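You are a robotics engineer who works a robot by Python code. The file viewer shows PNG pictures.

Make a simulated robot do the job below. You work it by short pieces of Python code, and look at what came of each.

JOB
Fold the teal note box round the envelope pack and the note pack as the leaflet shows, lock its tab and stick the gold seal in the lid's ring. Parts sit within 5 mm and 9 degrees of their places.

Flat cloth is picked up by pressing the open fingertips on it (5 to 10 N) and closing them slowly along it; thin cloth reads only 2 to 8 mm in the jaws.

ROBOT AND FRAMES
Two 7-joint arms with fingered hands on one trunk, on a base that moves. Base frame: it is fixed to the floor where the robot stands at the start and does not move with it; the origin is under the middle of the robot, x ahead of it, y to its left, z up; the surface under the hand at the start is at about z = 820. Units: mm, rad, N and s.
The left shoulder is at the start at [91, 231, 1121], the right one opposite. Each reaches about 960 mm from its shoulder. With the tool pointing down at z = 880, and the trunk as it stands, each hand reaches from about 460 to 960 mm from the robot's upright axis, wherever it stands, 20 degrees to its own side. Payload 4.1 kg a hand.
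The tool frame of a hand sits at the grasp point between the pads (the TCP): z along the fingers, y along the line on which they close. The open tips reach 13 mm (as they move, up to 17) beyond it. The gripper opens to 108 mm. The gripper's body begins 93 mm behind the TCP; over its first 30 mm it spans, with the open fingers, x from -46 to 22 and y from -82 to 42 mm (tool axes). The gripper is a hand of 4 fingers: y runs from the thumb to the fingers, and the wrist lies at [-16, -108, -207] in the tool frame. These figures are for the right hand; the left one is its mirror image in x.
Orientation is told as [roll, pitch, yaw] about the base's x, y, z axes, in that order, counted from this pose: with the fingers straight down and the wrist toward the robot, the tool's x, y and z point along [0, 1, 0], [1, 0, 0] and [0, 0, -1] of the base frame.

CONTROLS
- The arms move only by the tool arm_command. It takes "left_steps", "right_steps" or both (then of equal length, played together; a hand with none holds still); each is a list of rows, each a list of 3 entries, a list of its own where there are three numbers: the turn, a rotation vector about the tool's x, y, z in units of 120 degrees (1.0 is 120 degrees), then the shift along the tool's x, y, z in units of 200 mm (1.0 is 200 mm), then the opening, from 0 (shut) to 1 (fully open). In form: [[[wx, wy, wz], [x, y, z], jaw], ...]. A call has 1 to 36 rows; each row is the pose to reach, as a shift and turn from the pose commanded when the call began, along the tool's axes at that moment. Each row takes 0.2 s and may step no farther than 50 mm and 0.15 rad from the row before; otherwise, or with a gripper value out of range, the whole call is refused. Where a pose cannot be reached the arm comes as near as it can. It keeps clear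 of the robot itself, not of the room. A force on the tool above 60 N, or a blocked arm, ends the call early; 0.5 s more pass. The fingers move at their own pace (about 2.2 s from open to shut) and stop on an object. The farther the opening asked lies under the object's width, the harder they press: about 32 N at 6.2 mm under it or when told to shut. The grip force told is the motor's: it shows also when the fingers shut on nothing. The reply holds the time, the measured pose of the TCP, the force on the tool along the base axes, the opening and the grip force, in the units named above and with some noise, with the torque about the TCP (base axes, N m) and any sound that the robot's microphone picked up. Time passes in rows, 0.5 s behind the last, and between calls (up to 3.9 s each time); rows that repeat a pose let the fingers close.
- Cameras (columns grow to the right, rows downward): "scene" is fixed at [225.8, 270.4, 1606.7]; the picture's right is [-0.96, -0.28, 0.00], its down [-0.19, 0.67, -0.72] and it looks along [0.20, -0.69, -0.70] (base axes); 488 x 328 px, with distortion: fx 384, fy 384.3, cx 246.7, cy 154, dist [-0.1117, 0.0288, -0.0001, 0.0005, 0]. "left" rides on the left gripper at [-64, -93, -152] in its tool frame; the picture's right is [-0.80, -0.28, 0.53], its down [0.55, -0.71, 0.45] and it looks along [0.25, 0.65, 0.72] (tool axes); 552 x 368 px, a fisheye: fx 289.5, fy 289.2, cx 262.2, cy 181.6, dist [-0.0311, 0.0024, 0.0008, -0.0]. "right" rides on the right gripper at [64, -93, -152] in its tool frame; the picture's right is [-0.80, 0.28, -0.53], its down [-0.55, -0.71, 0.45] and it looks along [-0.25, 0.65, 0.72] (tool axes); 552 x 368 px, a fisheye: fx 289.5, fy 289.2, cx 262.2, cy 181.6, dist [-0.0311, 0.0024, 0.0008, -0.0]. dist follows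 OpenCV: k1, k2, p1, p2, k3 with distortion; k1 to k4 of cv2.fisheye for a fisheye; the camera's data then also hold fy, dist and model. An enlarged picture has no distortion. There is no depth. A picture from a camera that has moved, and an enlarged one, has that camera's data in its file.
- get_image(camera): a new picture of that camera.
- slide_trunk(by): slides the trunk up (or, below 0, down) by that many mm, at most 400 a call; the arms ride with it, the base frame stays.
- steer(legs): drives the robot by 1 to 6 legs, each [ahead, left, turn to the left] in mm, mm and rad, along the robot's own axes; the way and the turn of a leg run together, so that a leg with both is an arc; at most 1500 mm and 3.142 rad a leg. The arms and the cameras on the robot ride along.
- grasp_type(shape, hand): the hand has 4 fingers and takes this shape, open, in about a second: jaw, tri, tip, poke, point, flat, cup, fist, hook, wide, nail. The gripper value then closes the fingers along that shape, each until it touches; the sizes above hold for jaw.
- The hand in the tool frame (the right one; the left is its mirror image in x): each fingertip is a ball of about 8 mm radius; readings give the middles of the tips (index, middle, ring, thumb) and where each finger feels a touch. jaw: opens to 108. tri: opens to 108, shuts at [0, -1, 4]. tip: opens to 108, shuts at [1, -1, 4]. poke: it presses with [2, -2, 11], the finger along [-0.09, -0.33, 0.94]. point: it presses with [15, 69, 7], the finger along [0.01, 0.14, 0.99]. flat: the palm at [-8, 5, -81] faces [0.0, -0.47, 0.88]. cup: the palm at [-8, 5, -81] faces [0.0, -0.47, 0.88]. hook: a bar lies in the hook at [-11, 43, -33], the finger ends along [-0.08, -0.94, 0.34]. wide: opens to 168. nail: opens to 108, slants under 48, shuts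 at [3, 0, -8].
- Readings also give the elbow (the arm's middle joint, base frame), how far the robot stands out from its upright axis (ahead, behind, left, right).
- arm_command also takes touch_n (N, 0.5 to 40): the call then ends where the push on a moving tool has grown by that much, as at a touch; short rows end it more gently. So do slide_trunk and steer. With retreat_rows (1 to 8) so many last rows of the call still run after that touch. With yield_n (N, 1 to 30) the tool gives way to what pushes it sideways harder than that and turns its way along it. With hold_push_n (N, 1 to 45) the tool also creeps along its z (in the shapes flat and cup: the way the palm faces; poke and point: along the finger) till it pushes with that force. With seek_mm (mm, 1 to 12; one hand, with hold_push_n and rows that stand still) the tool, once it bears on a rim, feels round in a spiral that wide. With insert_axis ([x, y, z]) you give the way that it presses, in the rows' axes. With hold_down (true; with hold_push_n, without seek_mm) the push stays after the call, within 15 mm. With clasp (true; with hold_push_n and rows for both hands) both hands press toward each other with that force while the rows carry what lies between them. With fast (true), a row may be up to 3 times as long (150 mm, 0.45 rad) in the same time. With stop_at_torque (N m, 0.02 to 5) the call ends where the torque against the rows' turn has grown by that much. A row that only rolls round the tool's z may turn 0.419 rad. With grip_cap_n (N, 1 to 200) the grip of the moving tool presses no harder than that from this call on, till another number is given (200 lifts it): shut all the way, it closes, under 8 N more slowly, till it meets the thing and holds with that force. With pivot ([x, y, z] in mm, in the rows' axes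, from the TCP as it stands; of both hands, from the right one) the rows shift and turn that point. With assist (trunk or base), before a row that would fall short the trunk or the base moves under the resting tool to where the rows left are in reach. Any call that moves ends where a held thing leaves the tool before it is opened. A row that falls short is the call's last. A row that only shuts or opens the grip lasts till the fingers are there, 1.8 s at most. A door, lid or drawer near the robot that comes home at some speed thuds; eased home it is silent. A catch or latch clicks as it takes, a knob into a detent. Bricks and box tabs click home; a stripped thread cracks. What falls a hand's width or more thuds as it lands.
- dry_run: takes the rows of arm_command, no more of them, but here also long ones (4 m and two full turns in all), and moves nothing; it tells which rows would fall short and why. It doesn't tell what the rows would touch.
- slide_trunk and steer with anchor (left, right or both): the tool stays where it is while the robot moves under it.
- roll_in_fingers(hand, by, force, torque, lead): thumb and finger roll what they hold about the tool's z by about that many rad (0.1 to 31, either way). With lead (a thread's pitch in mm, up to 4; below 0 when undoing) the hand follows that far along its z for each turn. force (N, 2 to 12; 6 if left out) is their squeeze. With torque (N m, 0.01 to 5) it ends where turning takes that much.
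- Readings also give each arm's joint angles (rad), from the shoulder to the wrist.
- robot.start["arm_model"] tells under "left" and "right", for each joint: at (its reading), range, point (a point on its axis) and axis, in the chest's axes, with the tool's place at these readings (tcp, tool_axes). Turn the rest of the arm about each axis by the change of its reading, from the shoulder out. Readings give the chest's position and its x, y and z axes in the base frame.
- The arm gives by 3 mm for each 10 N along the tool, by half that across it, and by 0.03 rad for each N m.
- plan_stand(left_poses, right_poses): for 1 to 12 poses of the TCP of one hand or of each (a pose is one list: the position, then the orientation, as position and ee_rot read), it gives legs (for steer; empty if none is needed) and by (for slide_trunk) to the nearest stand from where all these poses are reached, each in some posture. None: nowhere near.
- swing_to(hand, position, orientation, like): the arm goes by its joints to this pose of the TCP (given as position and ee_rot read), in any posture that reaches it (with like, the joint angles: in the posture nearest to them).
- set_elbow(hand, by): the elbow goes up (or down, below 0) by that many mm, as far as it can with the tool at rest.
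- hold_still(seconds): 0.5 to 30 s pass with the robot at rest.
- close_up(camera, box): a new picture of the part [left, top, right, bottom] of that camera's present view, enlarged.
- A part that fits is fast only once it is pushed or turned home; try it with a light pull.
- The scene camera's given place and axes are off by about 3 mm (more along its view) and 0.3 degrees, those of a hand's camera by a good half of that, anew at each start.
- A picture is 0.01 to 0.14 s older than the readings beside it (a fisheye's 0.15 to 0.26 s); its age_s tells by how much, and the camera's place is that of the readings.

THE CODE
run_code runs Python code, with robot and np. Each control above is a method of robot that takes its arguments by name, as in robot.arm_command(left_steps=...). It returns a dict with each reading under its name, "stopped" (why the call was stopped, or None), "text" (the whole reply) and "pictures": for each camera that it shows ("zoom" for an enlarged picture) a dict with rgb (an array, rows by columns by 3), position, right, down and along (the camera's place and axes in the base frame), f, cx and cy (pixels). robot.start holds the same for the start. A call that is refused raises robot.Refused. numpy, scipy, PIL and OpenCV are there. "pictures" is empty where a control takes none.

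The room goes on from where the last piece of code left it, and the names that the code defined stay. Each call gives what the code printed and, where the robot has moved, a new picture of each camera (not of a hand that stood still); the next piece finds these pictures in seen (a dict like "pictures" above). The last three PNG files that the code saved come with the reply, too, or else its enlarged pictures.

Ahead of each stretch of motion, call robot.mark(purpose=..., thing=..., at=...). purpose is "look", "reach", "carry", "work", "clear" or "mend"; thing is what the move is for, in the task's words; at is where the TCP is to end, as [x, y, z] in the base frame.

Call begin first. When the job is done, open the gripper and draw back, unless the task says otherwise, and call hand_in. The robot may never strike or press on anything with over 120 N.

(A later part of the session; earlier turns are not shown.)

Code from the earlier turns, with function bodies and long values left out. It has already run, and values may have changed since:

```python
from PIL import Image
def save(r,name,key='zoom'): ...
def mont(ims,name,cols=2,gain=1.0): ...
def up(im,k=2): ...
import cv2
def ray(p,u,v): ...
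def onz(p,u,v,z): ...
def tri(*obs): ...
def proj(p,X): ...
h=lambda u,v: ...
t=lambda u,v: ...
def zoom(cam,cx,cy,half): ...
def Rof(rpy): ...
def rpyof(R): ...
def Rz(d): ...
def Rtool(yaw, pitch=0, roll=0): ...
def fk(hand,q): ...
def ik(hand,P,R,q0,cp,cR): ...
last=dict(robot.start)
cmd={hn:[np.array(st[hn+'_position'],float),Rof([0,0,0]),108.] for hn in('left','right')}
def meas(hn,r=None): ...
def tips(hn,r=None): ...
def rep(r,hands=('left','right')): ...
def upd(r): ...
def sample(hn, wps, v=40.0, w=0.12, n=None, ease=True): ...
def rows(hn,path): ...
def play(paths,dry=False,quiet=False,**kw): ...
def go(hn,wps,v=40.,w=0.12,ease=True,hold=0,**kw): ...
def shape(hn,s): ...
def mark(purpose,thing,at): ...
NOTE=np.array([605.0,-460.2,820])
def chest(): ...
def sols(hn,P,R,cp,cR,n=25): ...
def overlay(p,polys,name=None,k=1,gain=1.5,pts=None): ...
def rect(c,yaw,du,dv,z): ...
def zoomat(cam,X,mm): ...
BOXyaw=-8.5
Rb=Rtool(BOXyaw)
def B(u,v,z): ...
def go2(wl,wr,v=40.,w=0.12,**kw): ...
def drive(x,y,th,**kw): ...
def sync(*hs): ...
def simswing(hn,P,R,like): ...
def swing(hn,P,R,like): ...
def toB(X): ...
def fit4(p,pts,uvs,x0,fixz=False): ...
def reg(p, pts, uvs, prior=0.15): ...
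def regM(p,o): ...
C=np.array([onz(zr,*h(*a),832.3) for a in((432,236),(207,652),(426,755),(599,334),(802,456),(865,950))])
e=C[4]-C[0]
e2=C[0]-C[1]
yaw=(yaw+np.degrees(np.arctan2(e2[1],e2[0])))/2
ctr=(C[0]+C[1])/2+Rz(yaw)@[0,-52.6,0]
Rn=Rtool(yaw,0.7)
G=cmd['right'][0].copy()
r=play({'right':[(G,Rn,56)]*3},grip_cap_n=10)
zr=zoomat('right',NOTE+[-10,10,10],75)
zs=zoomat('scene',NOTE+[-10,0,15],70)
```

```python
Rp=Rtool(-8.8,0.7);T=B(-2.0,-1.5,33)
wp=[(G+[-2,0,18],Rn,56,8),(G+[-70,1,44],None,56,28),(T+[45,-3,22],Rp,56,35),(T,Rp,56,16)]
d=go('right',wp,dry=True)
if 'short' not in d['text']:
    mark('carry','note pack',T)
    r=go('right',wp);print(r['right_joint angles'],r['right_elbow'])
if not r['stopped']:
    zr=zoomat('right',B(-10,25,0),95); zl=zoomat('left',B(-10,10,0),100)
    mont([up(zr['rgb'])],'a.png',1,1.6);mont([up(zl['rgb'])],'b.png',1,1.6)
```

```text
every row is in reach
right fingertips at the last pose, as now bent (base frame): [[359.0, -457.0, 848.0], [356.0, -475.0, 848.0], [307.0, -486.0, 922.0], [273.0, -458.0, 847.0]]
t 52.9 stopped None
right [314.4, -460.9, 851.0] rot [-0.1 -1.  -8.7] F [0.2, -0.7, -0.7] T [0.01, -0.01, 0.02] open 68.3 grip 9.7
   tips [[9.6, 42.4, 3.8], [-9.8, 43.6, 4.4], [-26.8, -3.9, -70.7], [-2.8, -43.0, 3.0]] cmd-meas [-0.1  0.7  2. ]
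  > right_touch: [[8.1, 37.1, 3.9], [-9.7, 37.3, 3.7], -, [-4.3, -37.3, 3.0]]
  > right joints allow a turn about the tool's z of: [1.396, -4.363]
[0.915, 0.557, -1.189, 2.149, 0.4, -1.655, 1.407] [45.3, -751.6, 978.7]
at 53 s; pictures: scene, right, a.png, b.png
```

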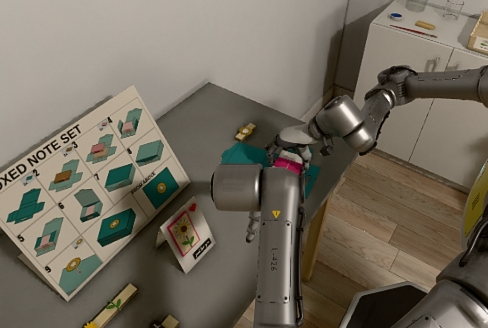

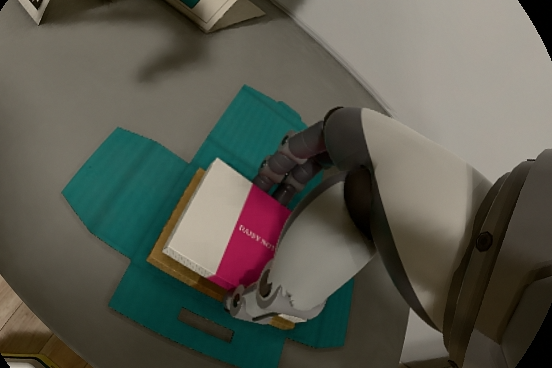

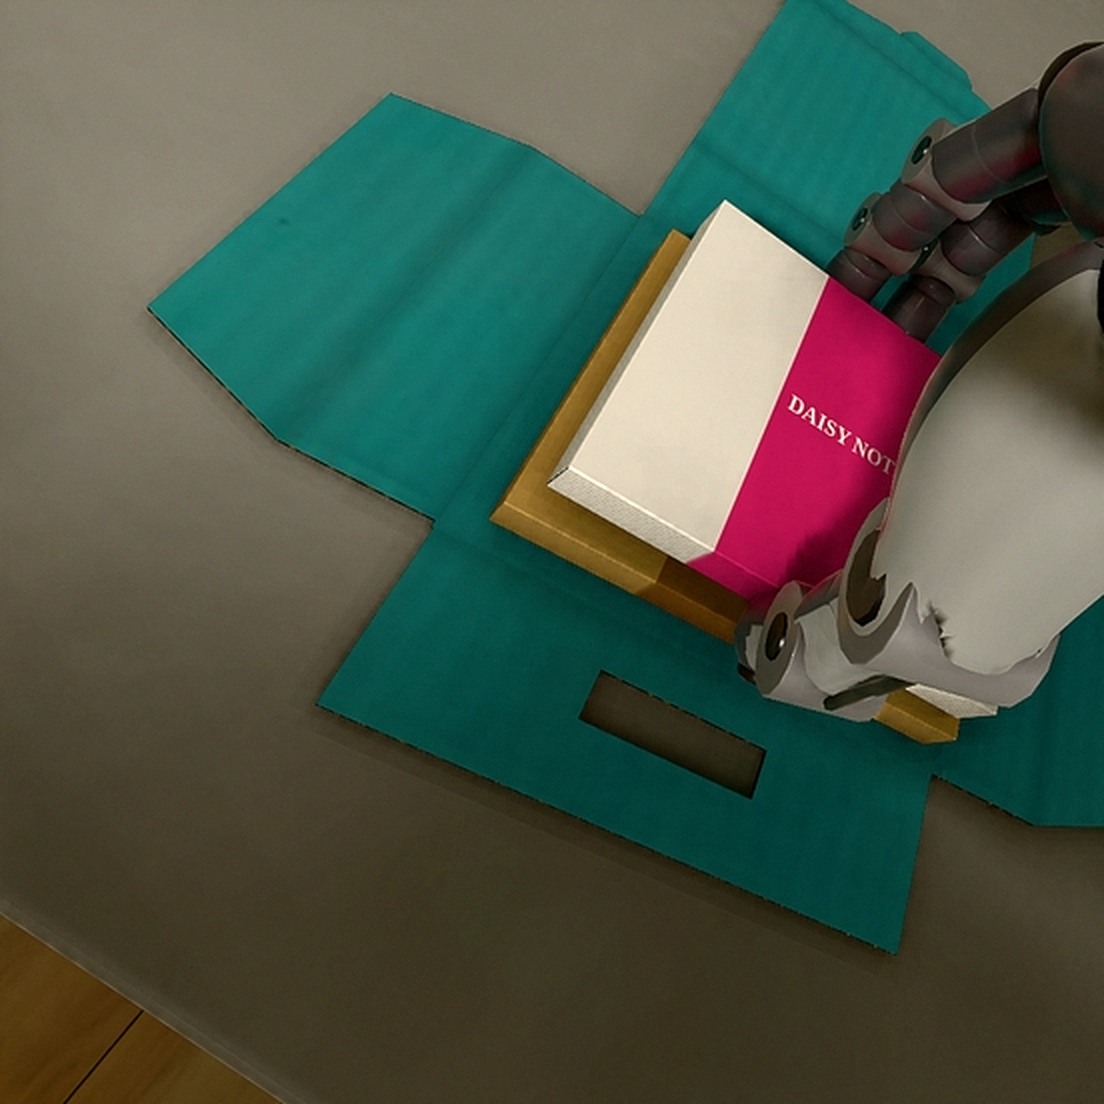

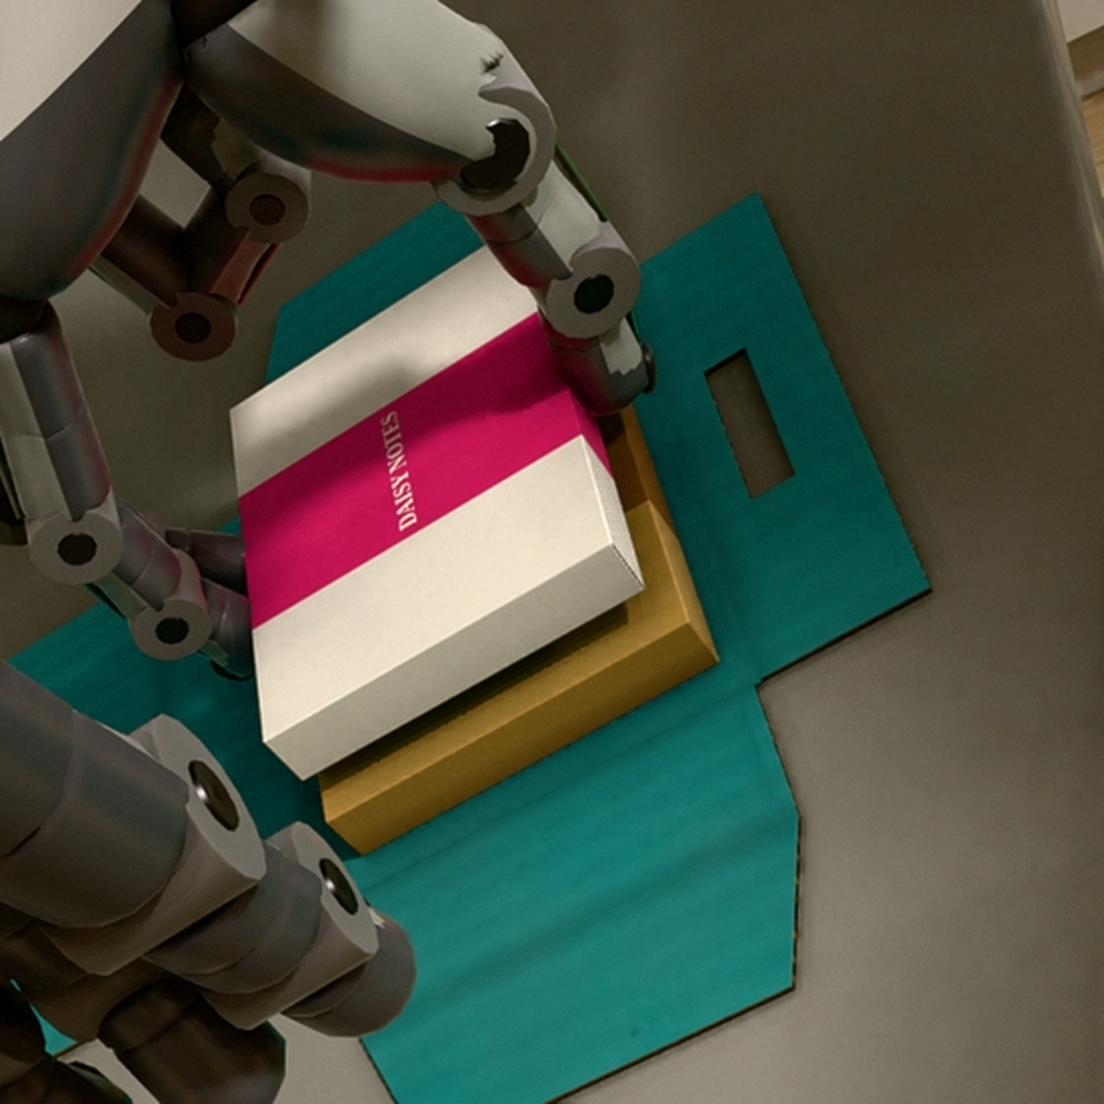

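```python
cR_=regM(zr,{'frontL':(318,704),'frontR':(896,955),'baseFL':(435,519),'baseFR':(933,774),'baseBL':(641,214),'dustLF':(148,307),'dustLB':(391,93),'wallLF':(277,437),'wallLB':(531,146),'slot1':(579,719),'slot2':(753,799),'slot3':(767,750),'slot4':(601,670),'wallRF':(1033,825)})
cL_=regM(zl,{'frontL':(930,588),'frontR':(759,192),'baseFL':(758,682),'dustLF':(794,986),'wallLF':(800,815),'slot1':(795,476),'slot2':(746,348),'slot3':(704,372),'slot4':(752,499)})
for n,a,b in(('note FL',(724,200),(262,739)),('note NL',(569,466),(611,543)),('note NLb',(550,484),(644,588)),('band',(715,551),(582,435)),('band far',(829,274),(252,629)),('env NL',(505,503),(688,621)),('env FL',(673,229),(326,820)),('env NLb',(490,519),(719,661))):
    print(n,tri((cR_,*h(*a)),(cL_,*h(*b))))
print(onz(cL_,*h(230,410),33),onz(cL_,*h(230,410),32),onz(cR_,*h(996,714),21))
```

```text
reg shift [ 1.6  0.7 -1.1] rot deg [-0.7 -0.2 -0.2] res 3.2
reg shift [ 0.8  2.  -0.8] rot deg [-0.2 -0.  -0.1] res 2.0
note FL (array([36. , 49.5, 35.3]), np.float64(0.2658222661991059))
note NL (array([-36.6,  49.7,  34.5]), np.float64(0.09452544626000381))
note NLb (array([-36.3,  49.6,  21.9]), np.float64(0.06016791661431082))
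band (array([-36.7,  18.1,  32.8]), np.float64(0.01884180363693978))
band far (array([36. , 18.5, 34.2]), np.float64(0.13381253418026123))
env NL (array([-40.3,  54.2,  14.2]), np.float64(0.16949125308866142))
env FL (array([36.7, 54.5, 14.7]), np.float64(0.12535476822824226))
env NLb (array([-40.4,  54.1,   1.8]), np.float64(0.03718850348034264))
[ 34.5 -50.5  33. ] [ 35.  -52.1  32. ] [-33.4 -62.3  21. ]
at 53 s; pictures: none, as the robot has not moved
```

```python
T2=cmd['right'][0]+Rz(BOXyaw)@[-0.2,2.0,-1.5]
mark('carry','note pack',T2-[0,0,5])
r=go('right',[(T2,Rp,56,3),(T2-[0,0,8],Rp,56,2)],ease=False,touch_n=2.5)
if r['stopped'] and 'force' in r['stopped']:
    P=cmd['right'][0].copy()
    mark('clear','note pack',P+[0,0,30])
    play({'right':[(P,Rp,92)]},quiet=True)
    r=go('right',[(P+[0,0,32],Rp,96,12)])
zl=zoomat('left',B(-10,10,0),100)
mont([up(zl['rgb'])],'b.png',1,1.6)
```

```text
t 54.4 stopped stopped in row 5 (right hand): the force on the tool changed by as much as was asked; the commanded pose now lies on the row's line, as far along as the tool got
right [315.4, -456.4, 845.4] rot [-0.1 -0.9 -8.7] F [-1.1, 0.5, 1.8] T [-0.06, 0.05, -0.01] open 68.5 grip 10.6
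   tips [[9.6, 42.4, 3.8], [-8.5, 41.9, 3.2], [-26.8, -3.9, -70.7], [-5.0, -42.9, 3.7]] cmd-meas [0. 0. 0.]
  > right_touch: [[9.2, 36.9, 4.4], [-9.2, 36.8, 3.4], -, [-4.4, -37.0, 3.6]]
  > right joints allow a turn about the tool's z of: [0.524, -4.363]
  > stopped in row 5 (right hand): the force on the tool changed by as much as was asked; the commanded pose now lies on the row's line, as far along as the tool got
t 57.0 stopped None
right [313.8, -458.6, 880.2] rot [ 0.  -1.1 -8.7] F [-1.3, 0.1, -0.3] T [-0.01, -0.02, -0.02] open 96.0 grip 0.1
   tips [[10.0, 56.1, 3.5], [-8.9, 54.9, 3.6], [-27.3, -7.2, -60.3], [-6.7, -55.2, 2.8]] cmd-meas [ 1.6  2.2 -2.8]
  > right joints allow a turn about the tool's z of: [1.396, -4.538]
at 57 s; pictures: scene, right, b.png
```

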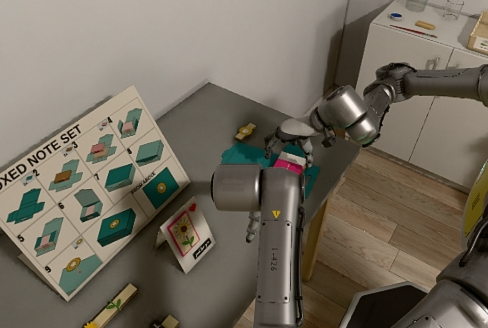

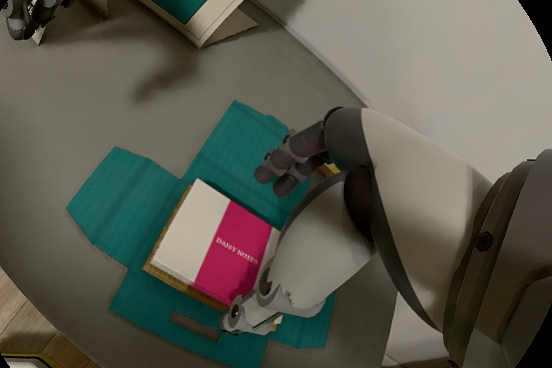

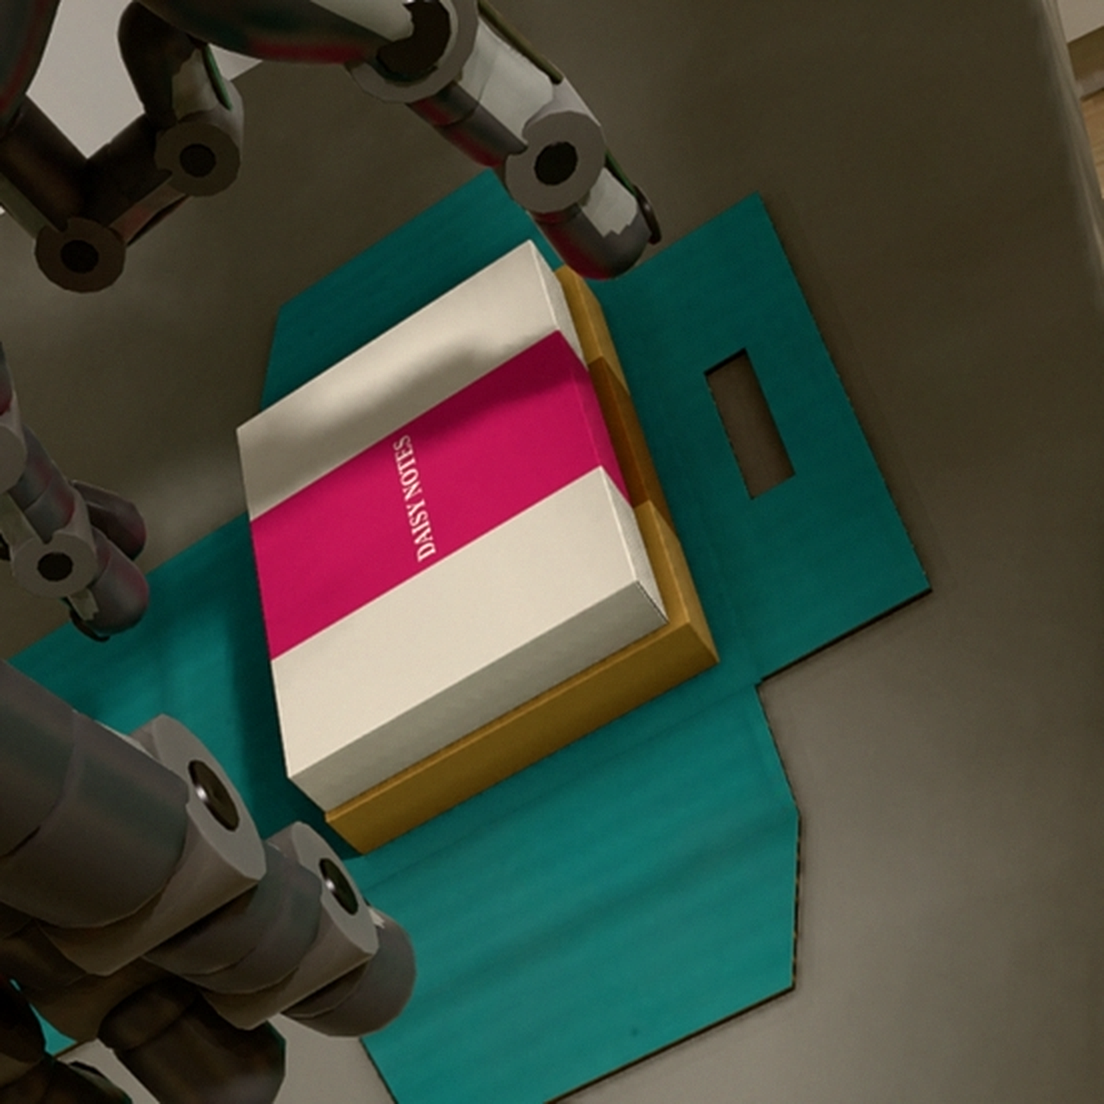

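```python
C=np.array([onz(cL_,*h(*a),27) for a in((531,240),(236,428),(288,775),(636,581))]);print(C,C.mean(0))
P=cmd['right'][0].copy()
mark('reach','teal note box',P)
r=shape('right','nail');print(r['text'])
r=play({'right':[(P,Rp,44)]})
zl=zoomat('left',meas('right')[0],48)
mont([overlay(zl,[],k=2,pts=tips('right'),gain=2.0)],'b.png',1,1.)
```

```text
[[-36.9 -52.1  27. ]
 [ 37.  -52.9  27. ]
 [ 36.7  51.9  27. ]
 [-36.7  52.7  27. ]] [ 0.  -0.1 27. ]
time_s: 57.9
left_position: [332.1, -217.0, 939.7]
left_ee_rot: [-0.002, -0.004, -1.545]
left_ft_force: [-0.6, -0.3, -0.8]
left_torque: [0.0, 0.0, 0.01]
left_opening: 107.5
left_grip_force: 0.0
left_shape: jaw
left_fingertips: [[-9.5, 60.7, 3.9], [9.3, 61.5, 3.9], [27.6, 61.2, 0.2], [6.5, -60.7, 2.0]]
left_joint angles: [0.583, 1.185, -0.431, 2.311, 1.566, -1.225, -0.175]
left_elbow: [184.4, 186.1, 1064.2]
right_position: [313.8, -458.7, 879.9]
right_ee_rot: [-0.001, -0.017, -0.151]
right_ft_force: [0.3, -0.3, -0.3]
right_torque: [0.01, 0.03, 0.01]
right_opening: 104.9
right_grip_force: 0.1
right_shape: nail
right_fingertips: [[0.2, 60.7, 2.9], [-9.2, -4.3, -49.0], [-27.3, -7.2, -60.3], [-7.1, -61.6, 1.8]]
right_joint angles: [0.946, 0.552, -1.143, 2.183, 0.45, -1.712, 1.401]
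right_elbow: [57.7, -753.1, 986.0]
trunk travel left (down, up): [-668.0, 272.0]
robot x, y, heading: [-218.3, -285.7, -0.297]
stands out: [631.0, 289.0, 652.0, 428.0]
chest position: [-214.0, -285.5, 1161.6]
chest axes: [[0.9547, -0.2977, -0.0037], [0.2977, 0.9547, -0.0011], [0.0039, 0.0, 1.0]]
t 59.8 stopped None
right [313.8, -458.7, 879.8] rot [-0.1 -1.  -8.7] F [0.7, 0.5, 0.1] T [-0.03, -0.04, 0.0] open 45.9 grip 0.1
   tips [[1.2, 28.4, -7.9], [-10.1, -3.8, -51.0], [-27.3, -7.2, -60.3], [-2.8, -30.8, -8.6]] cmd-meas [ 1.6  2.3 -2.4]
  > left_mean force: [0.06, -0.16, 0.08]
  > right_mean force: [-0.01, 0.02, -0.23]
  > right joints allow a turn about the tool's z of: [1.396, -4.538]
at 60 s; pictures: scene, right, b.png
```

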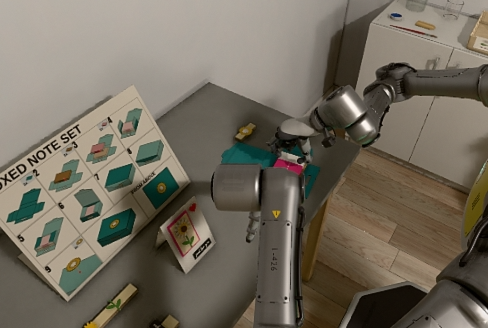

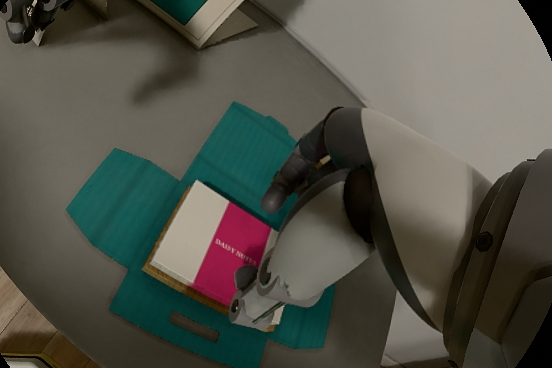

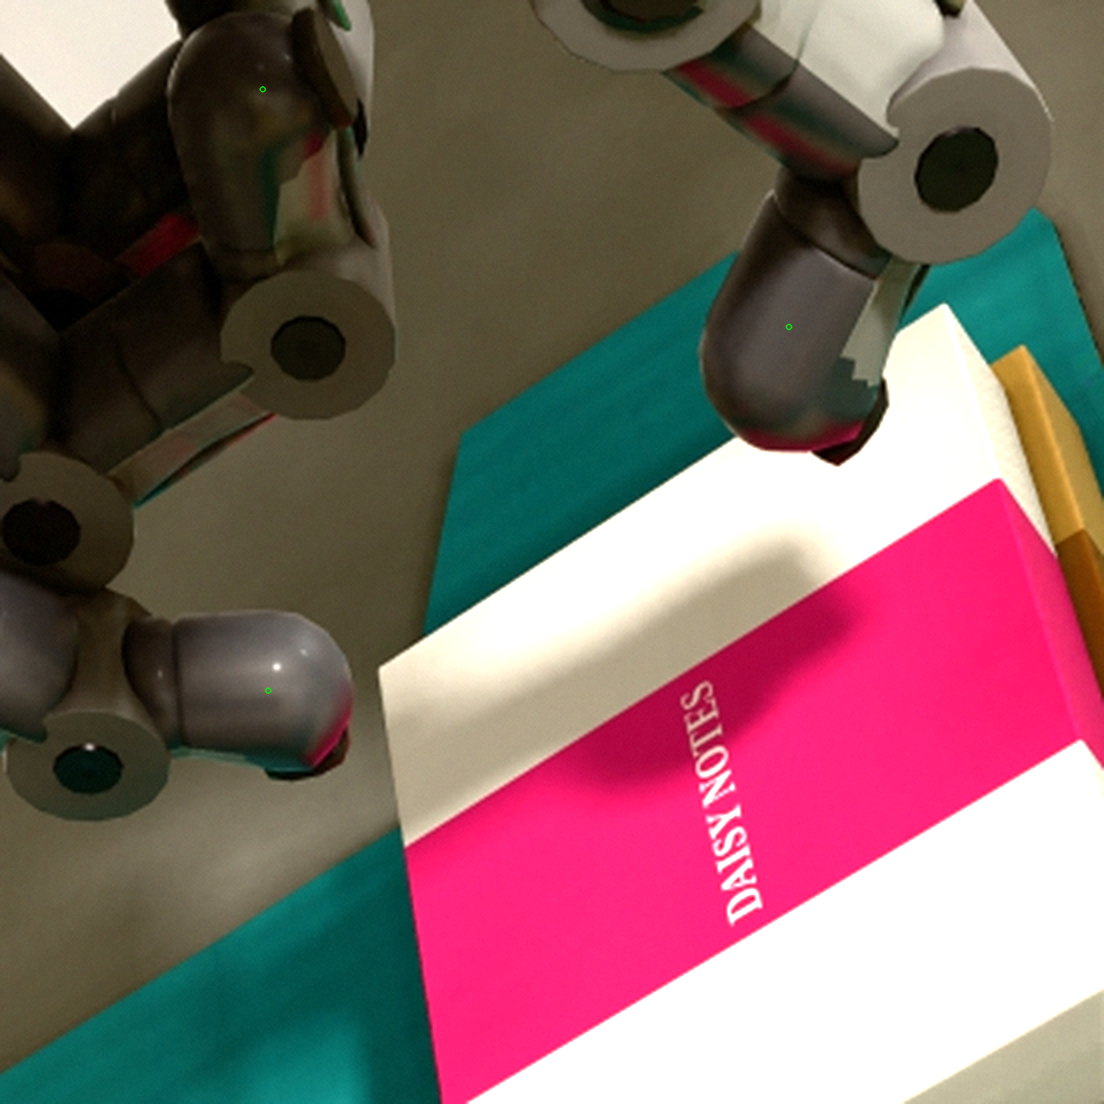

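```python
def intool(p,hn):
    P,R=meas(hn);q=dict(p);q['position']=R.T@(np.array(p['position'])-P)
    for k in('right','down','along'): q[k]=R.T@np.array(p[k])
    return q
def onx(q,u,v,x):
    o,d=ray(q,u,v);return o+d*(x-o[0])/d[0]
def sideview(p,hn,x,yr=(-90,90),zr=(-110,20),k=6,gain=2.0):
    q=intool(p,hn);ys=np.arange(yr[0],yr[1],1/k);zs=np.arange(zr[0],zr[1],1/k)
    Y,Z=np.meshgrid(ys,zs);uv=proj(q,np.stack([np.full(Y.size,x),Y.ravel(),Z.ravel()],1)).reshape(*Y.shape,2).astype(np.float32)
    im=np.clip(cv2.remap(p['rgb'],uv[...,0],uv[...,1],cv2.INTER_CUBIC).astype(float)*gain,0,255).astype(np.uint8)
    for y in range(-200,200,10):
        for z in range(-200,200,10):
            cv2.circle(im,(int((y-yr[0])*k),int((z-zr[0])*k)),3 if y%50==0 and z%50==0 else 1,(255,255,0),-1)
    for t_ in last[hn+'_fingertips']: cv2.circle(im,(int((t_[1]-yr[0])*k),int((t_[2]-zr[0])*k)),4,(0,255,0),1)
    return im
zw=zoomat('left',meas('right')[0]+[0,0,35],85)
Image.fromarray(sideview(zw,'right',5)).save('a.png')
zt=zoomat('left',tips('right')[3],18);zi=zoomat('left',tips('right')[0],18)
mont([sideview(zt,'right',0,(-55,-15),(-30,10),13,1.6),sideview(zi,'right',3,(15,55),(-30,10),13,2.5)],'b.png',2)
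```

```text
at 60 s; pictures: a.png, b.png
```

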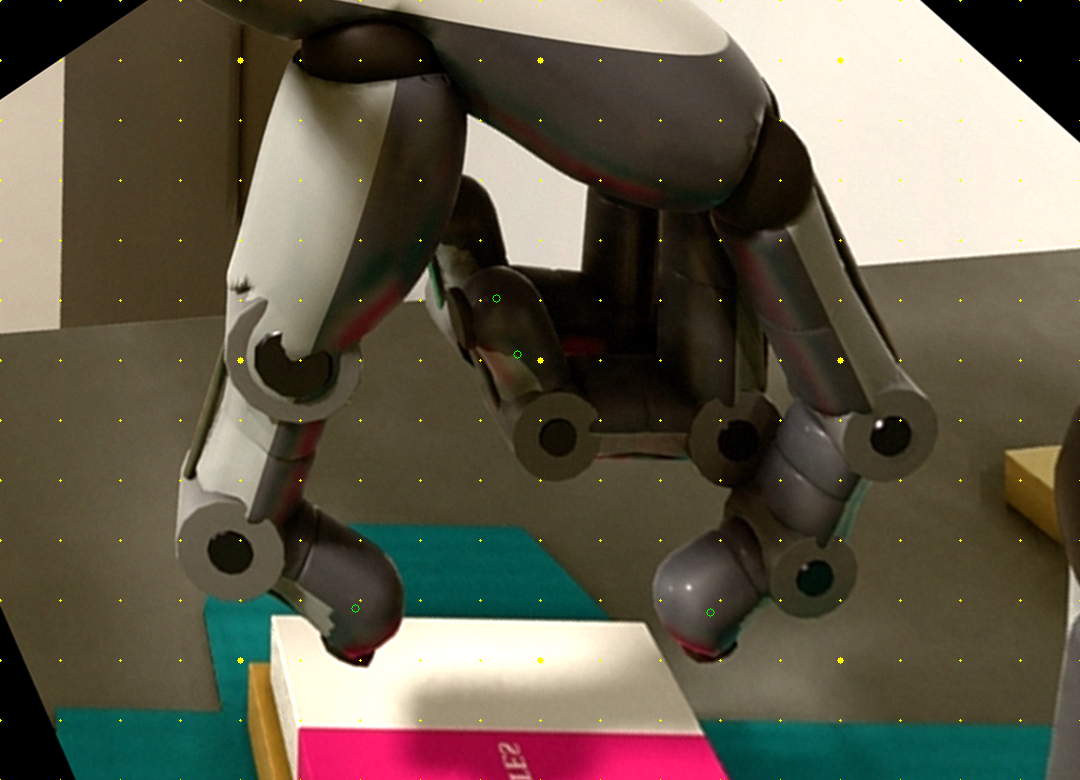

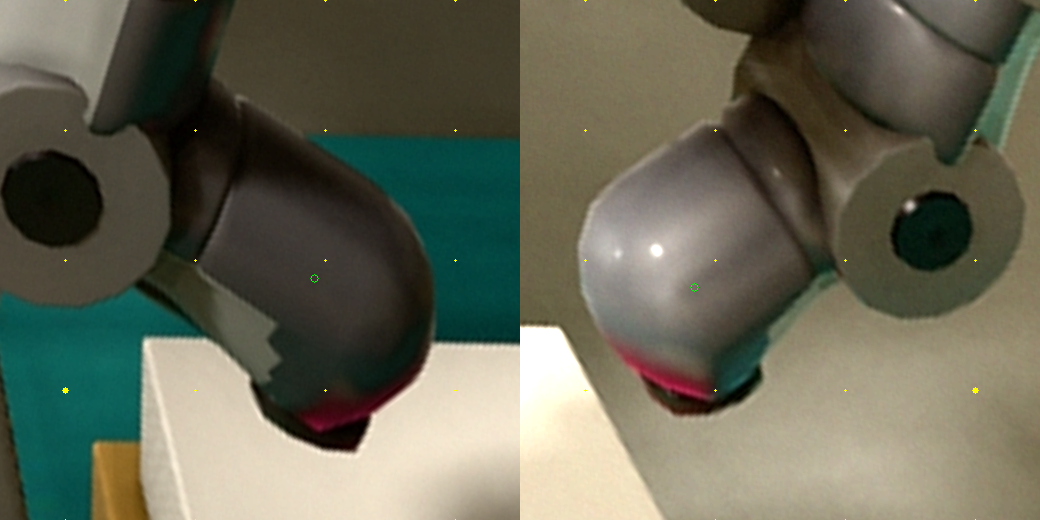

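```python
def at(X,R,pt): return np.array(X,float)-R@np.array(pt,float)
THL=np.array([2.8,-30.8,-8.6]);THR=np.array([-2.8,-30.8,-8.6])
RL=Rtool(BOXyaw-55,4)
PL=at(B(20,143,24),RL,THL)
PR=B(0,-86,10)
wl=[(PL+[0,10,35],RL,46),(PL,RL,46,18)]
wr=[(B(0,-70,52),Rb,10,20),(PR,Rb,0,15)]
d=go2(wl+[(PL-[0,0,15],)],wr+[(PR-[0,0,8],)],dry=True)
if 'short' not in d['text']:
    mark('reach','teal note box',PL)
    shape('left','nail')
    r=go2(wl,wr);print(r['left_joint angles'],r['left_elbow'])
    mark('work','teal note box',PR-[0,0,8])
    r=play({'right':[(PR,Rb,0)]*7},hold_push_n=7,hold_down=True)
zr=zoomat('right',B(10,115,5),70); zl=zoomat('left',B(0,105,5),70)
mont([overlay(zr,[],k=1,pts=tips('left')),overlay(zl,[],k=1,pts=tips('left'))],'a.png',2,1.1)
```

```text
every row is in reach
left fingertips at the last pose, as now bent (base frame): [[387.0, -409.0, 823.0], [405.0, -401.0, 823.0], [421.0, -393.0, 827.0], [348.0, -292.0, 817.0]]
right fingertips at the last pose, as now bent (base frame): [[334.0, -549.0, 831.0], [299.0, -555.0, 874.0], [294.0, -571.0, 882.0], [274.0, -543.0, 830.0]]
t 62.9 stopped None
left [367.8, -348.7, 839.0] rot [  0.1  -4.1 -63.5] F [0.6, 0.2, -0.8] T [0.01, -0.01, -0.01] open 46.6 grip 0.0
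   tips [[-1.1, 29.8, -7.4], [10.6, -3.8, -50.2], [27.1, -7.9, -59.9], [2.2, -32.4, -8.4]] cmd-meas [ 1.1 -1.1 -1.4]
right [302.4, -543.5, 828.9] rot [ 0.  -0.3 -8.7] F [-0.1, 0.1, -0.6] T [0.03, 0.0, 0.01] open 0.0 grip 5.0
   tips [[2.7, 7.6, -7.3], [-9.3, -4.1, -51.6], [-27.0, -8.3, -59.5], [2.1, -7.0, -8.1]] cmd-meas [ 1.4 -0.6  1.1]
  > left joints allow a turn about the tool's z of: [3.665, -1.222]
  > right joints allow a turn about the tool's z of: [1.396, -4.363]
[0.581, 0.77, -0.742, 2.164, 0.768, -1.194, 0.368] [202.0, 73.4, 939.4]
t 64.8 stopped None
right [303.7, -544.6, 822.0] rot [ 0.2 -0.5 -8.8] F [-0.5, 1.0, 7.4] T [0.08, 0.02, -0.02] open 0.0 grip 10.4
   tips [[4.8, 5.0, -8.5], [-9.1, -1.7, -63.1], [-26.5, -5.6, -70.9], [2.7, -5.2, -9.0]] cmd-meas [0. 0. 0.]
  > left_mean force: [-0.08, 0.05, 0.17]
  > right_mean force: [0.4, -0.22, 3.59]
  > right_still pressing with: 7
  > right joints allow a turn about the tool's z of: [0.698, -4.363]
at 65 s; pictures: scene, right, left, a.png
```

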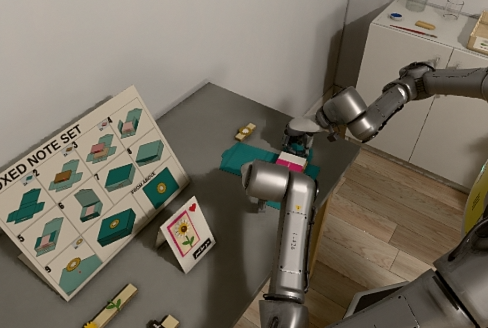

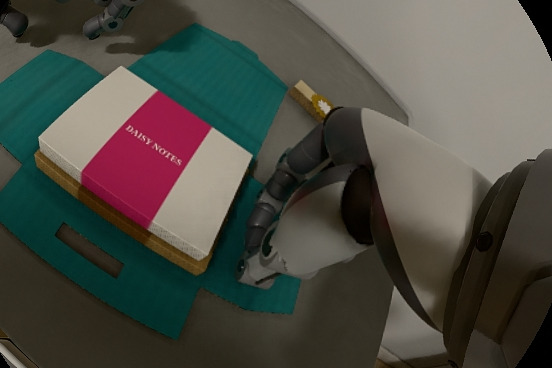

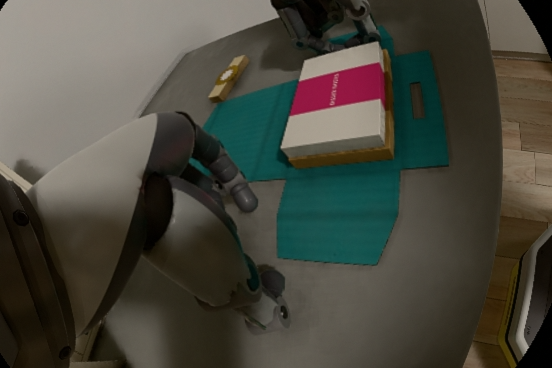

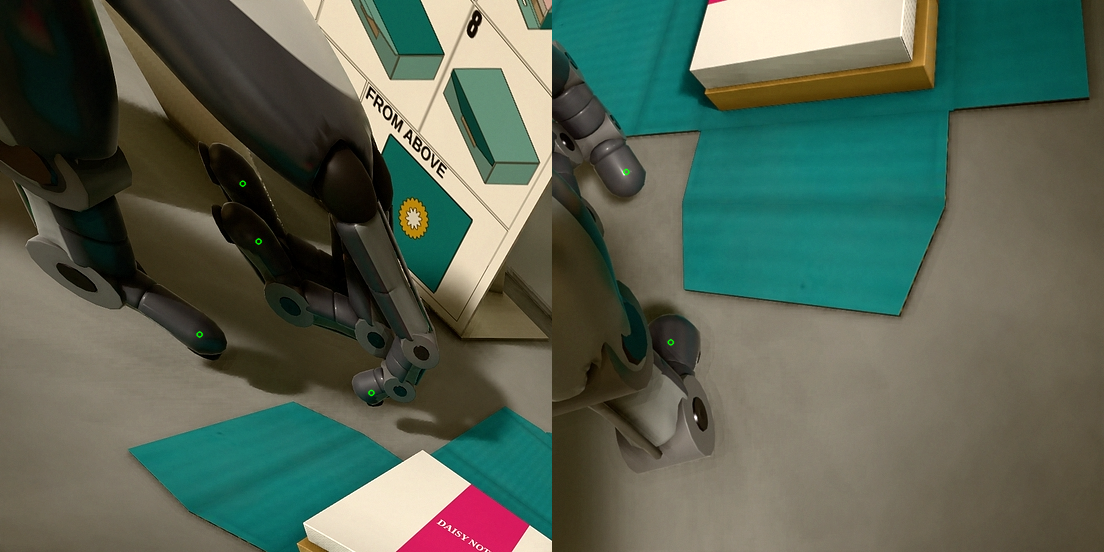

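```python
print([toB(onz(zl,a[0]-552,a[1],821)) for a in((684,289),(899,314),(949,110),(700,131))],[toB(t_) for t_ in tips('left')])
P1=at(B(17,135,13),RL,THL)
mark('reach','teal note box',P1-[0,0,4])
r=go('left',[(P1,RL,None,5),(P1-[0,0,8],RL,None,1.5)],ease=False,touch_n=2)
print([toB(t_) for t_ in tips('left')])
def look(X,mm=35,name='a.png',gain=1.6):
    ims=[]
    for c in('right','left','scene'):
        try: ims.append(zoomat(c,X,mm)); Zs[c]=ims[-1]
        except Exception as e: pass
    mont([z['rgb'] for z in ims],name,2,gain)
Zs={}
look(B(17,128,5),28)
```

```text
[array([ 33.8, 124. ,   1. ]), array([-35.9, 123.7,   1. ]), array([-46. ,  60.2,   1. ]), array([44.1, 60.4,  1. ])] [array([50.1, 92.5, 28.7]), array([ 38.7, 129.2,  69. ]), array([ 49.4, 142.6,  78.4]), array([ 17.1, 145.2,  25.6])]
t 67.0 stopped stopped in row 8 (left hand): the force on the tool changed by as much as was asked; the commanded pose now lies on the row's line, as far along as the tool got
left [363.4, -357.7, 824.3] rot [  0.1  -4.1 -63.5] F [0.0, 0.4, -0.3] T [0.03, 0.0, 0.0] open 45.9 grip 0.1
   tips [[-1.1, 29.8, -7.4], [10.6, -3.8, -50.2], [27.1, -7.9, -59.9], [0.6, -30.9, -9.3]] cmd-meas [0. 0. 0.]
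  > right_still pressing with: 7
  > left joints allow a turn about the tool's z of: [3.665, -1.396]
  > stopped in row 8 (left hand): the force on the tool changed by as much as was asked; the commanded pose now lies on the row's line, as far along as the tool got
[array([47.3, 82.6, 13.8]), array([ 35.8, 119.2,  54.1]), array([ 46.6, 132.6,  63.5]), array([ 13.8, 133.2,  11.4])]
at 67 s; pictures: scene, left, a.png
```

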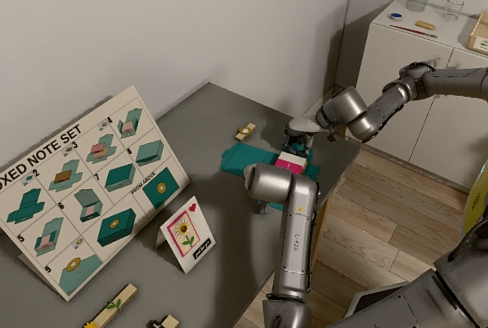

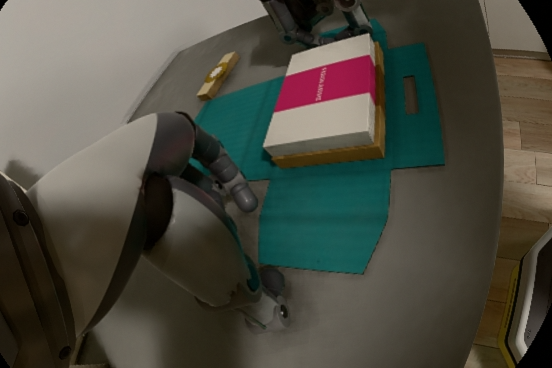

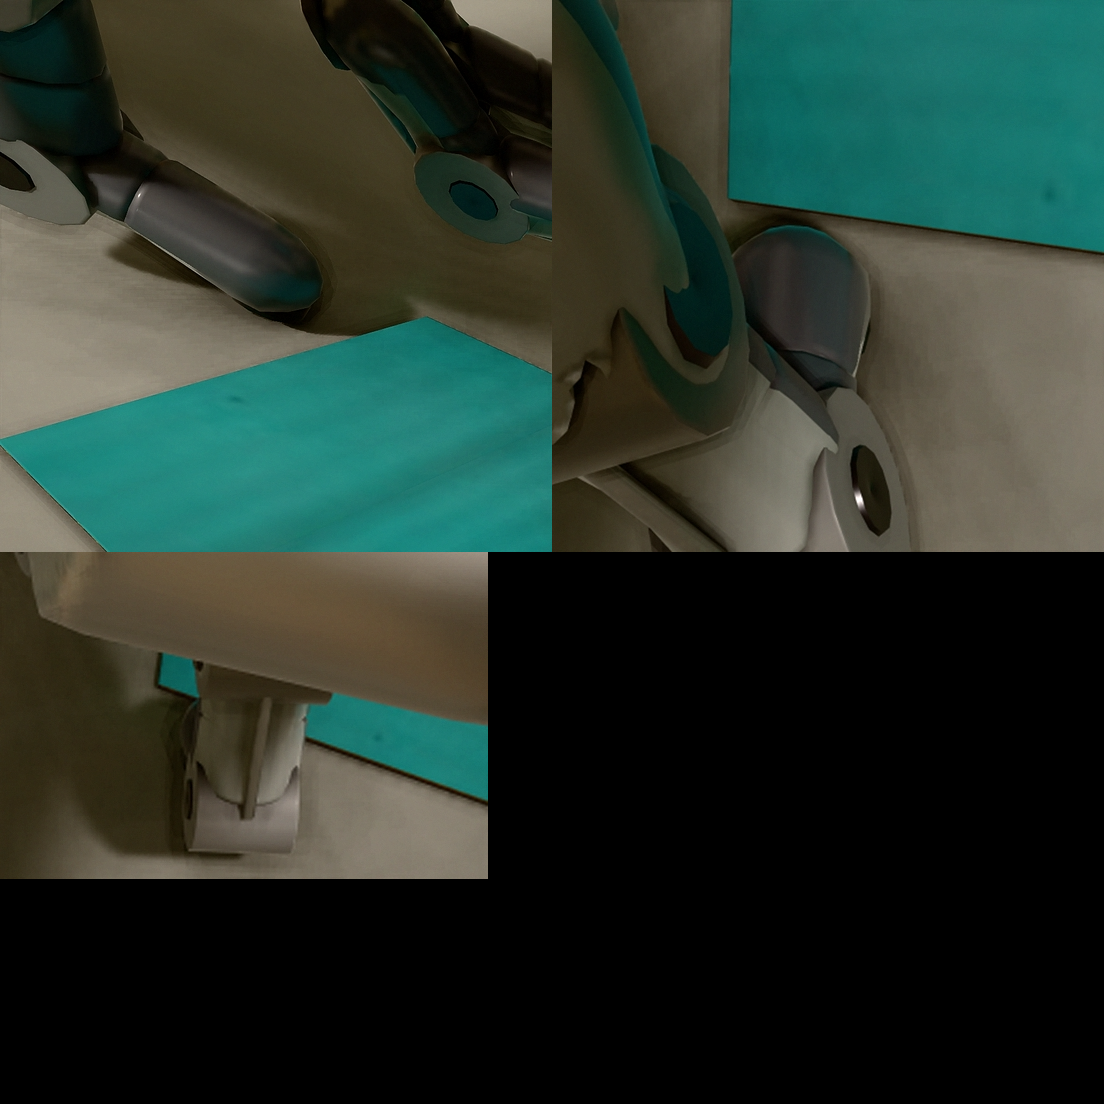

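```python
def line(hn,d,n,pre=0,post=0,o=None):
    P,R,oo=cmd[hn];oo=oo if o is None else o
    return [(P,R,oo)]*pre+[(P+np.array(d,float)*(i+1)/n,R,oo) for i in range(n)]+[(P+np.array(d,float),R,oo)]*post
def dB(u,v,z): return Rz(BOXyaw)@np.array([u,v,z],float)
mark('work','side flap of the teal note box',cmd['left'][0]+dB(0,-9,0))
r=play({'left':line('left',dB(0,-9,0),7,pre=3)},hold_push_n=3)
print([toB(t_) for t_ in tips('left')])
look(B(17,125,5),28)
```

```text
t 69.5 stopped None
left [361.8, -364.7, 822.2] rot [  0.   -3.9 -63.5] F [0.8, 2.5, 3.2] T [0.06, 0.01, -0.03] open 47.0 grip 0.1
   tips [[-1.1, 29.8, -7.4], [10.6, -3.8, -50.2], [27.1, -7.9, -59.9], [2.5, -32.4, -10.0]] cmd-meas [0. 0. 0.]
  > left_touch: [-, -, -, [-3.6, -29.2, 1.6]]
  > right_still pressing with: 7
  > left joints allow a turn about the tool's z of: [3.665, -1.396]
[array([46.7, 75.4, 11.6]), array([ 35.4, 111.9,  52. ]), array([ 46.2, 125.3,  61.4]), array([ 14. , 128.4,  10. ])]
at 69 s; pictures: scene, left, a.png
```

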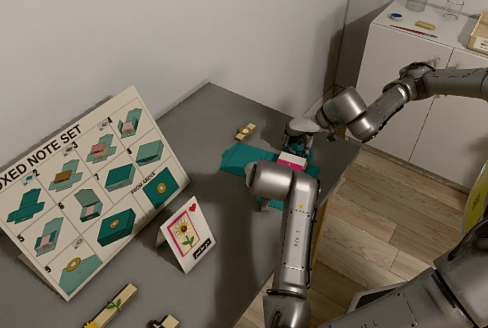

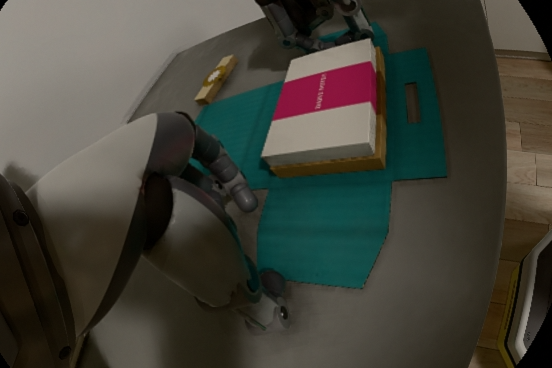

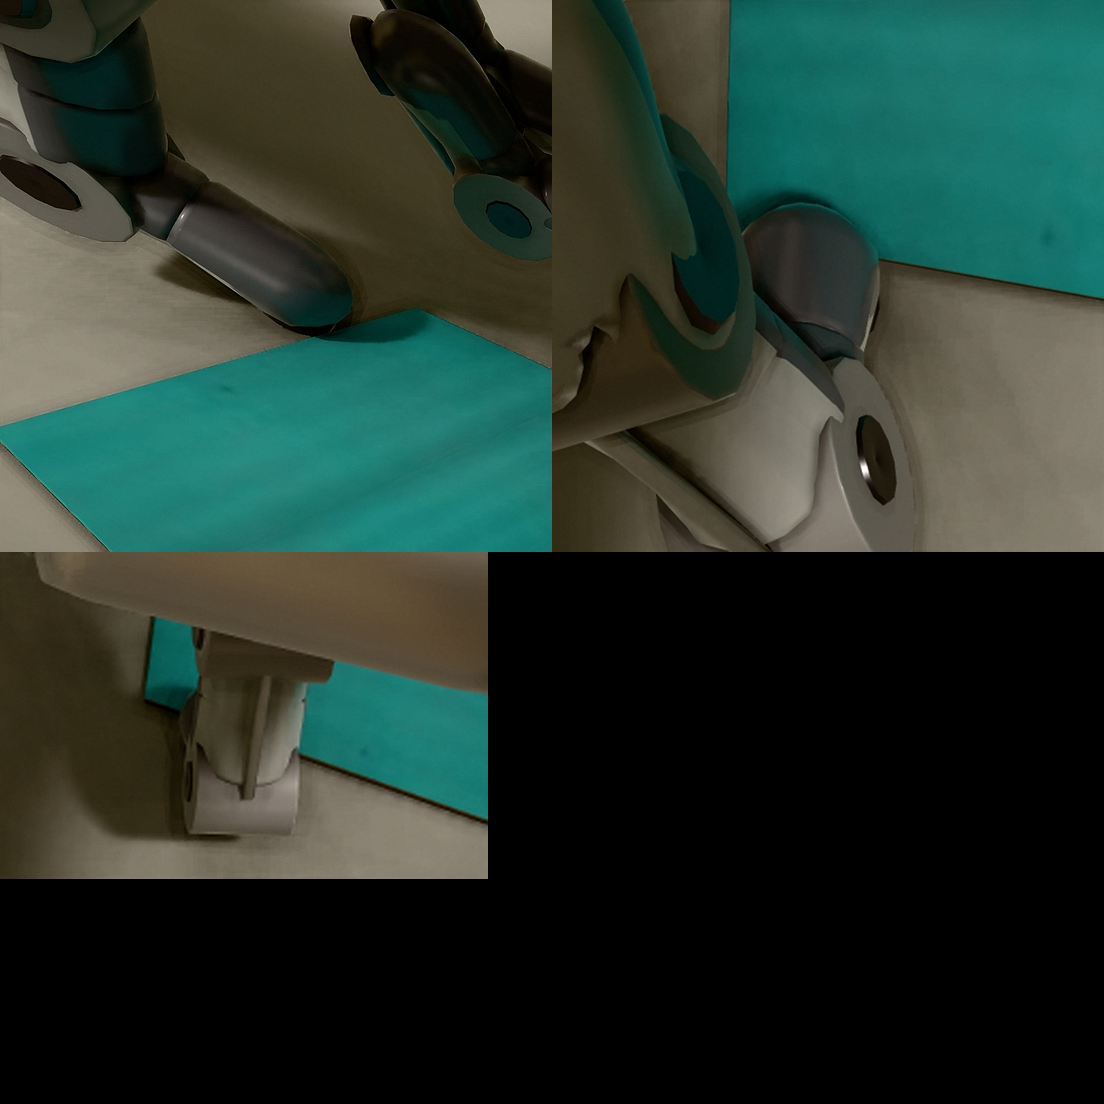

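```python
mark('work','side flap of the teal note box',cmd['left'][0]+dB(0,-5,0))
r=play({'left':line('left',dB(0,-6,0),5)},hold_push_n=3)
print([toB(t_) for t_ in tips('left')])
look(B(17,122,5),28)
```

```text
t 71.0 stopped None
left [362.2, -370.0, 823.3] rot [  0.1  -3.8 -63.7] F [1.3, 8.1, 2.9] T [0.1, 0.04, -0.14] open 46.8 grip 0.0
   tips [[-1.1, 29.8, -7.4], [10.6, -3.8, -50.2], [27.1, -7.9, -59.9], [2.7, -34.4, -9.2]] cmd-meas [0. 0. 0.]
  > left_touch: [-, -, -, [-3.3, -31.0, 0.6]]
  > right_still pressing with: 7
  > left joints allow a turn about the tool's z of: [3.665, -1.396]
[array([47.8, 70.1, 12.7]), array([ 36.6, 106.6,  53.2]), array([ 47.4, 120. ,  62.6]), array([ 14.3, 125. ,  10.2])]
at 71 s; pictures: scene, left, a.png
```

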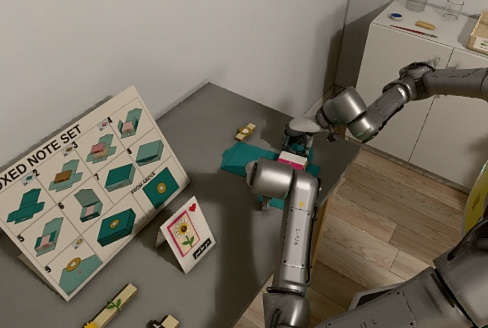

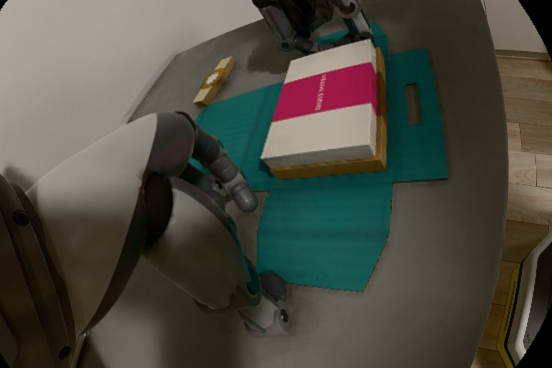

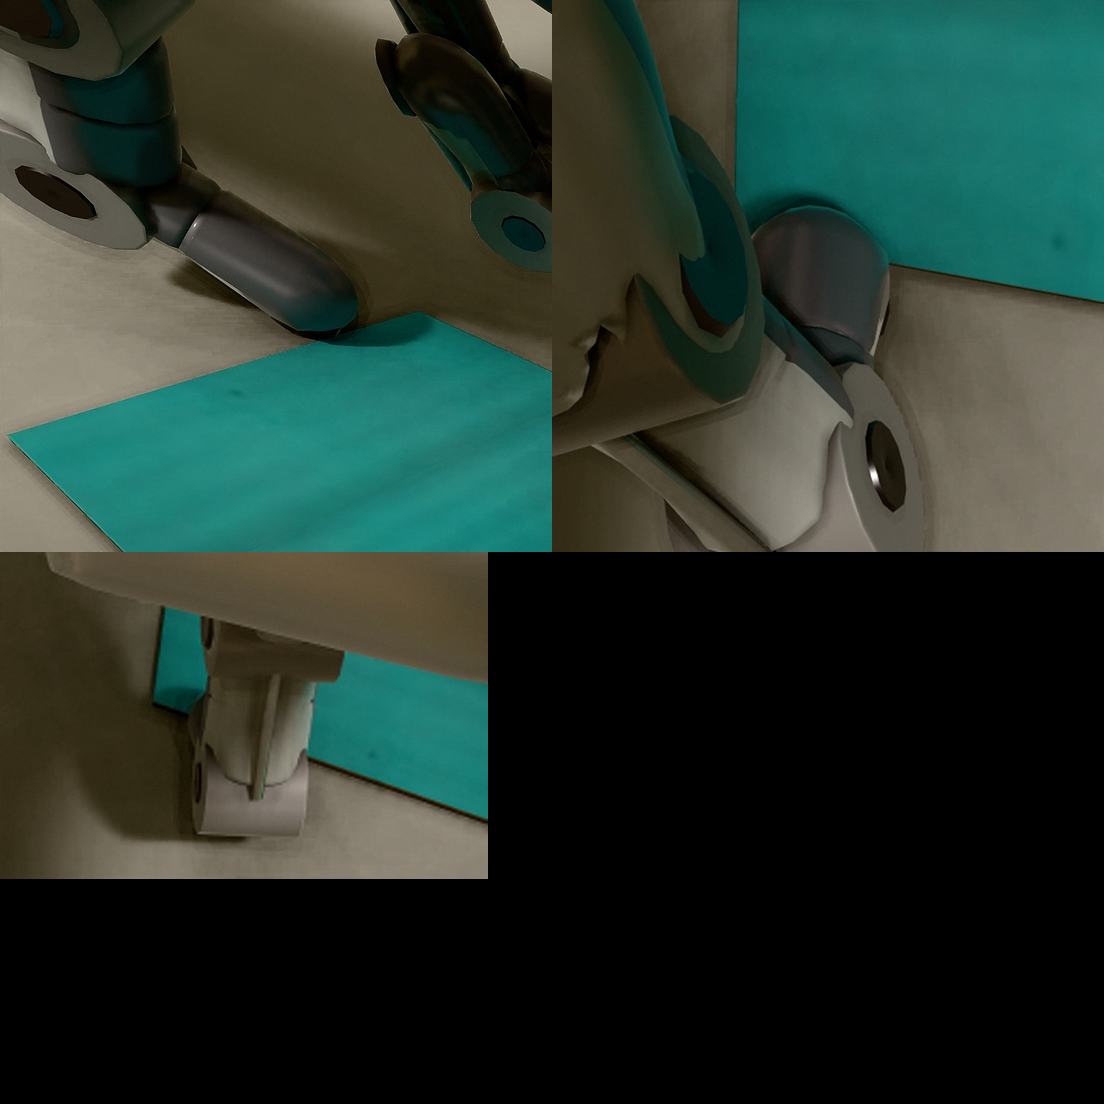

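```python
mark('work','side flap of the teal note box',cmd['left'][0]+dB(0,0,10))
r=play({'left':line('left',dB(0,0,10),6)})
print([toB(t_) for t_ in tips('left')])
look(B(10,115,8),40)
```

```text
t 72.7 stopped None
left [362.2, -368.4, 831.9] rot [  0.   -3.9 -63.7] F [-2.1, 8.4, 1.4] T [0.02, 0.05, -0.06] open 45.9 grip 0.0
   tips [[-1.1, 29.8, -7.4], [10.6, -3.8, -50.2], [27.1, -7.9, -59.9], [0.6, -31.6, -9.2]] cmd-meas [ 0.  -1.6  1.4]
  > left_touch: [-, -, -, [-3.0, -27.9, 0.0]]
  > right_still pressing with: 7
  > left joints allow a turn about the tool's z of: [3.665, -1.396]
[array([47.6, 71.7, 21.3]), array([ 36.4, 108.3,  61.7]), array([ 47.2, 121.7,  71.1]), array([ 13.9, 123.1,  18.9])]
at 73 s; pictures: scene, left, a.png
```

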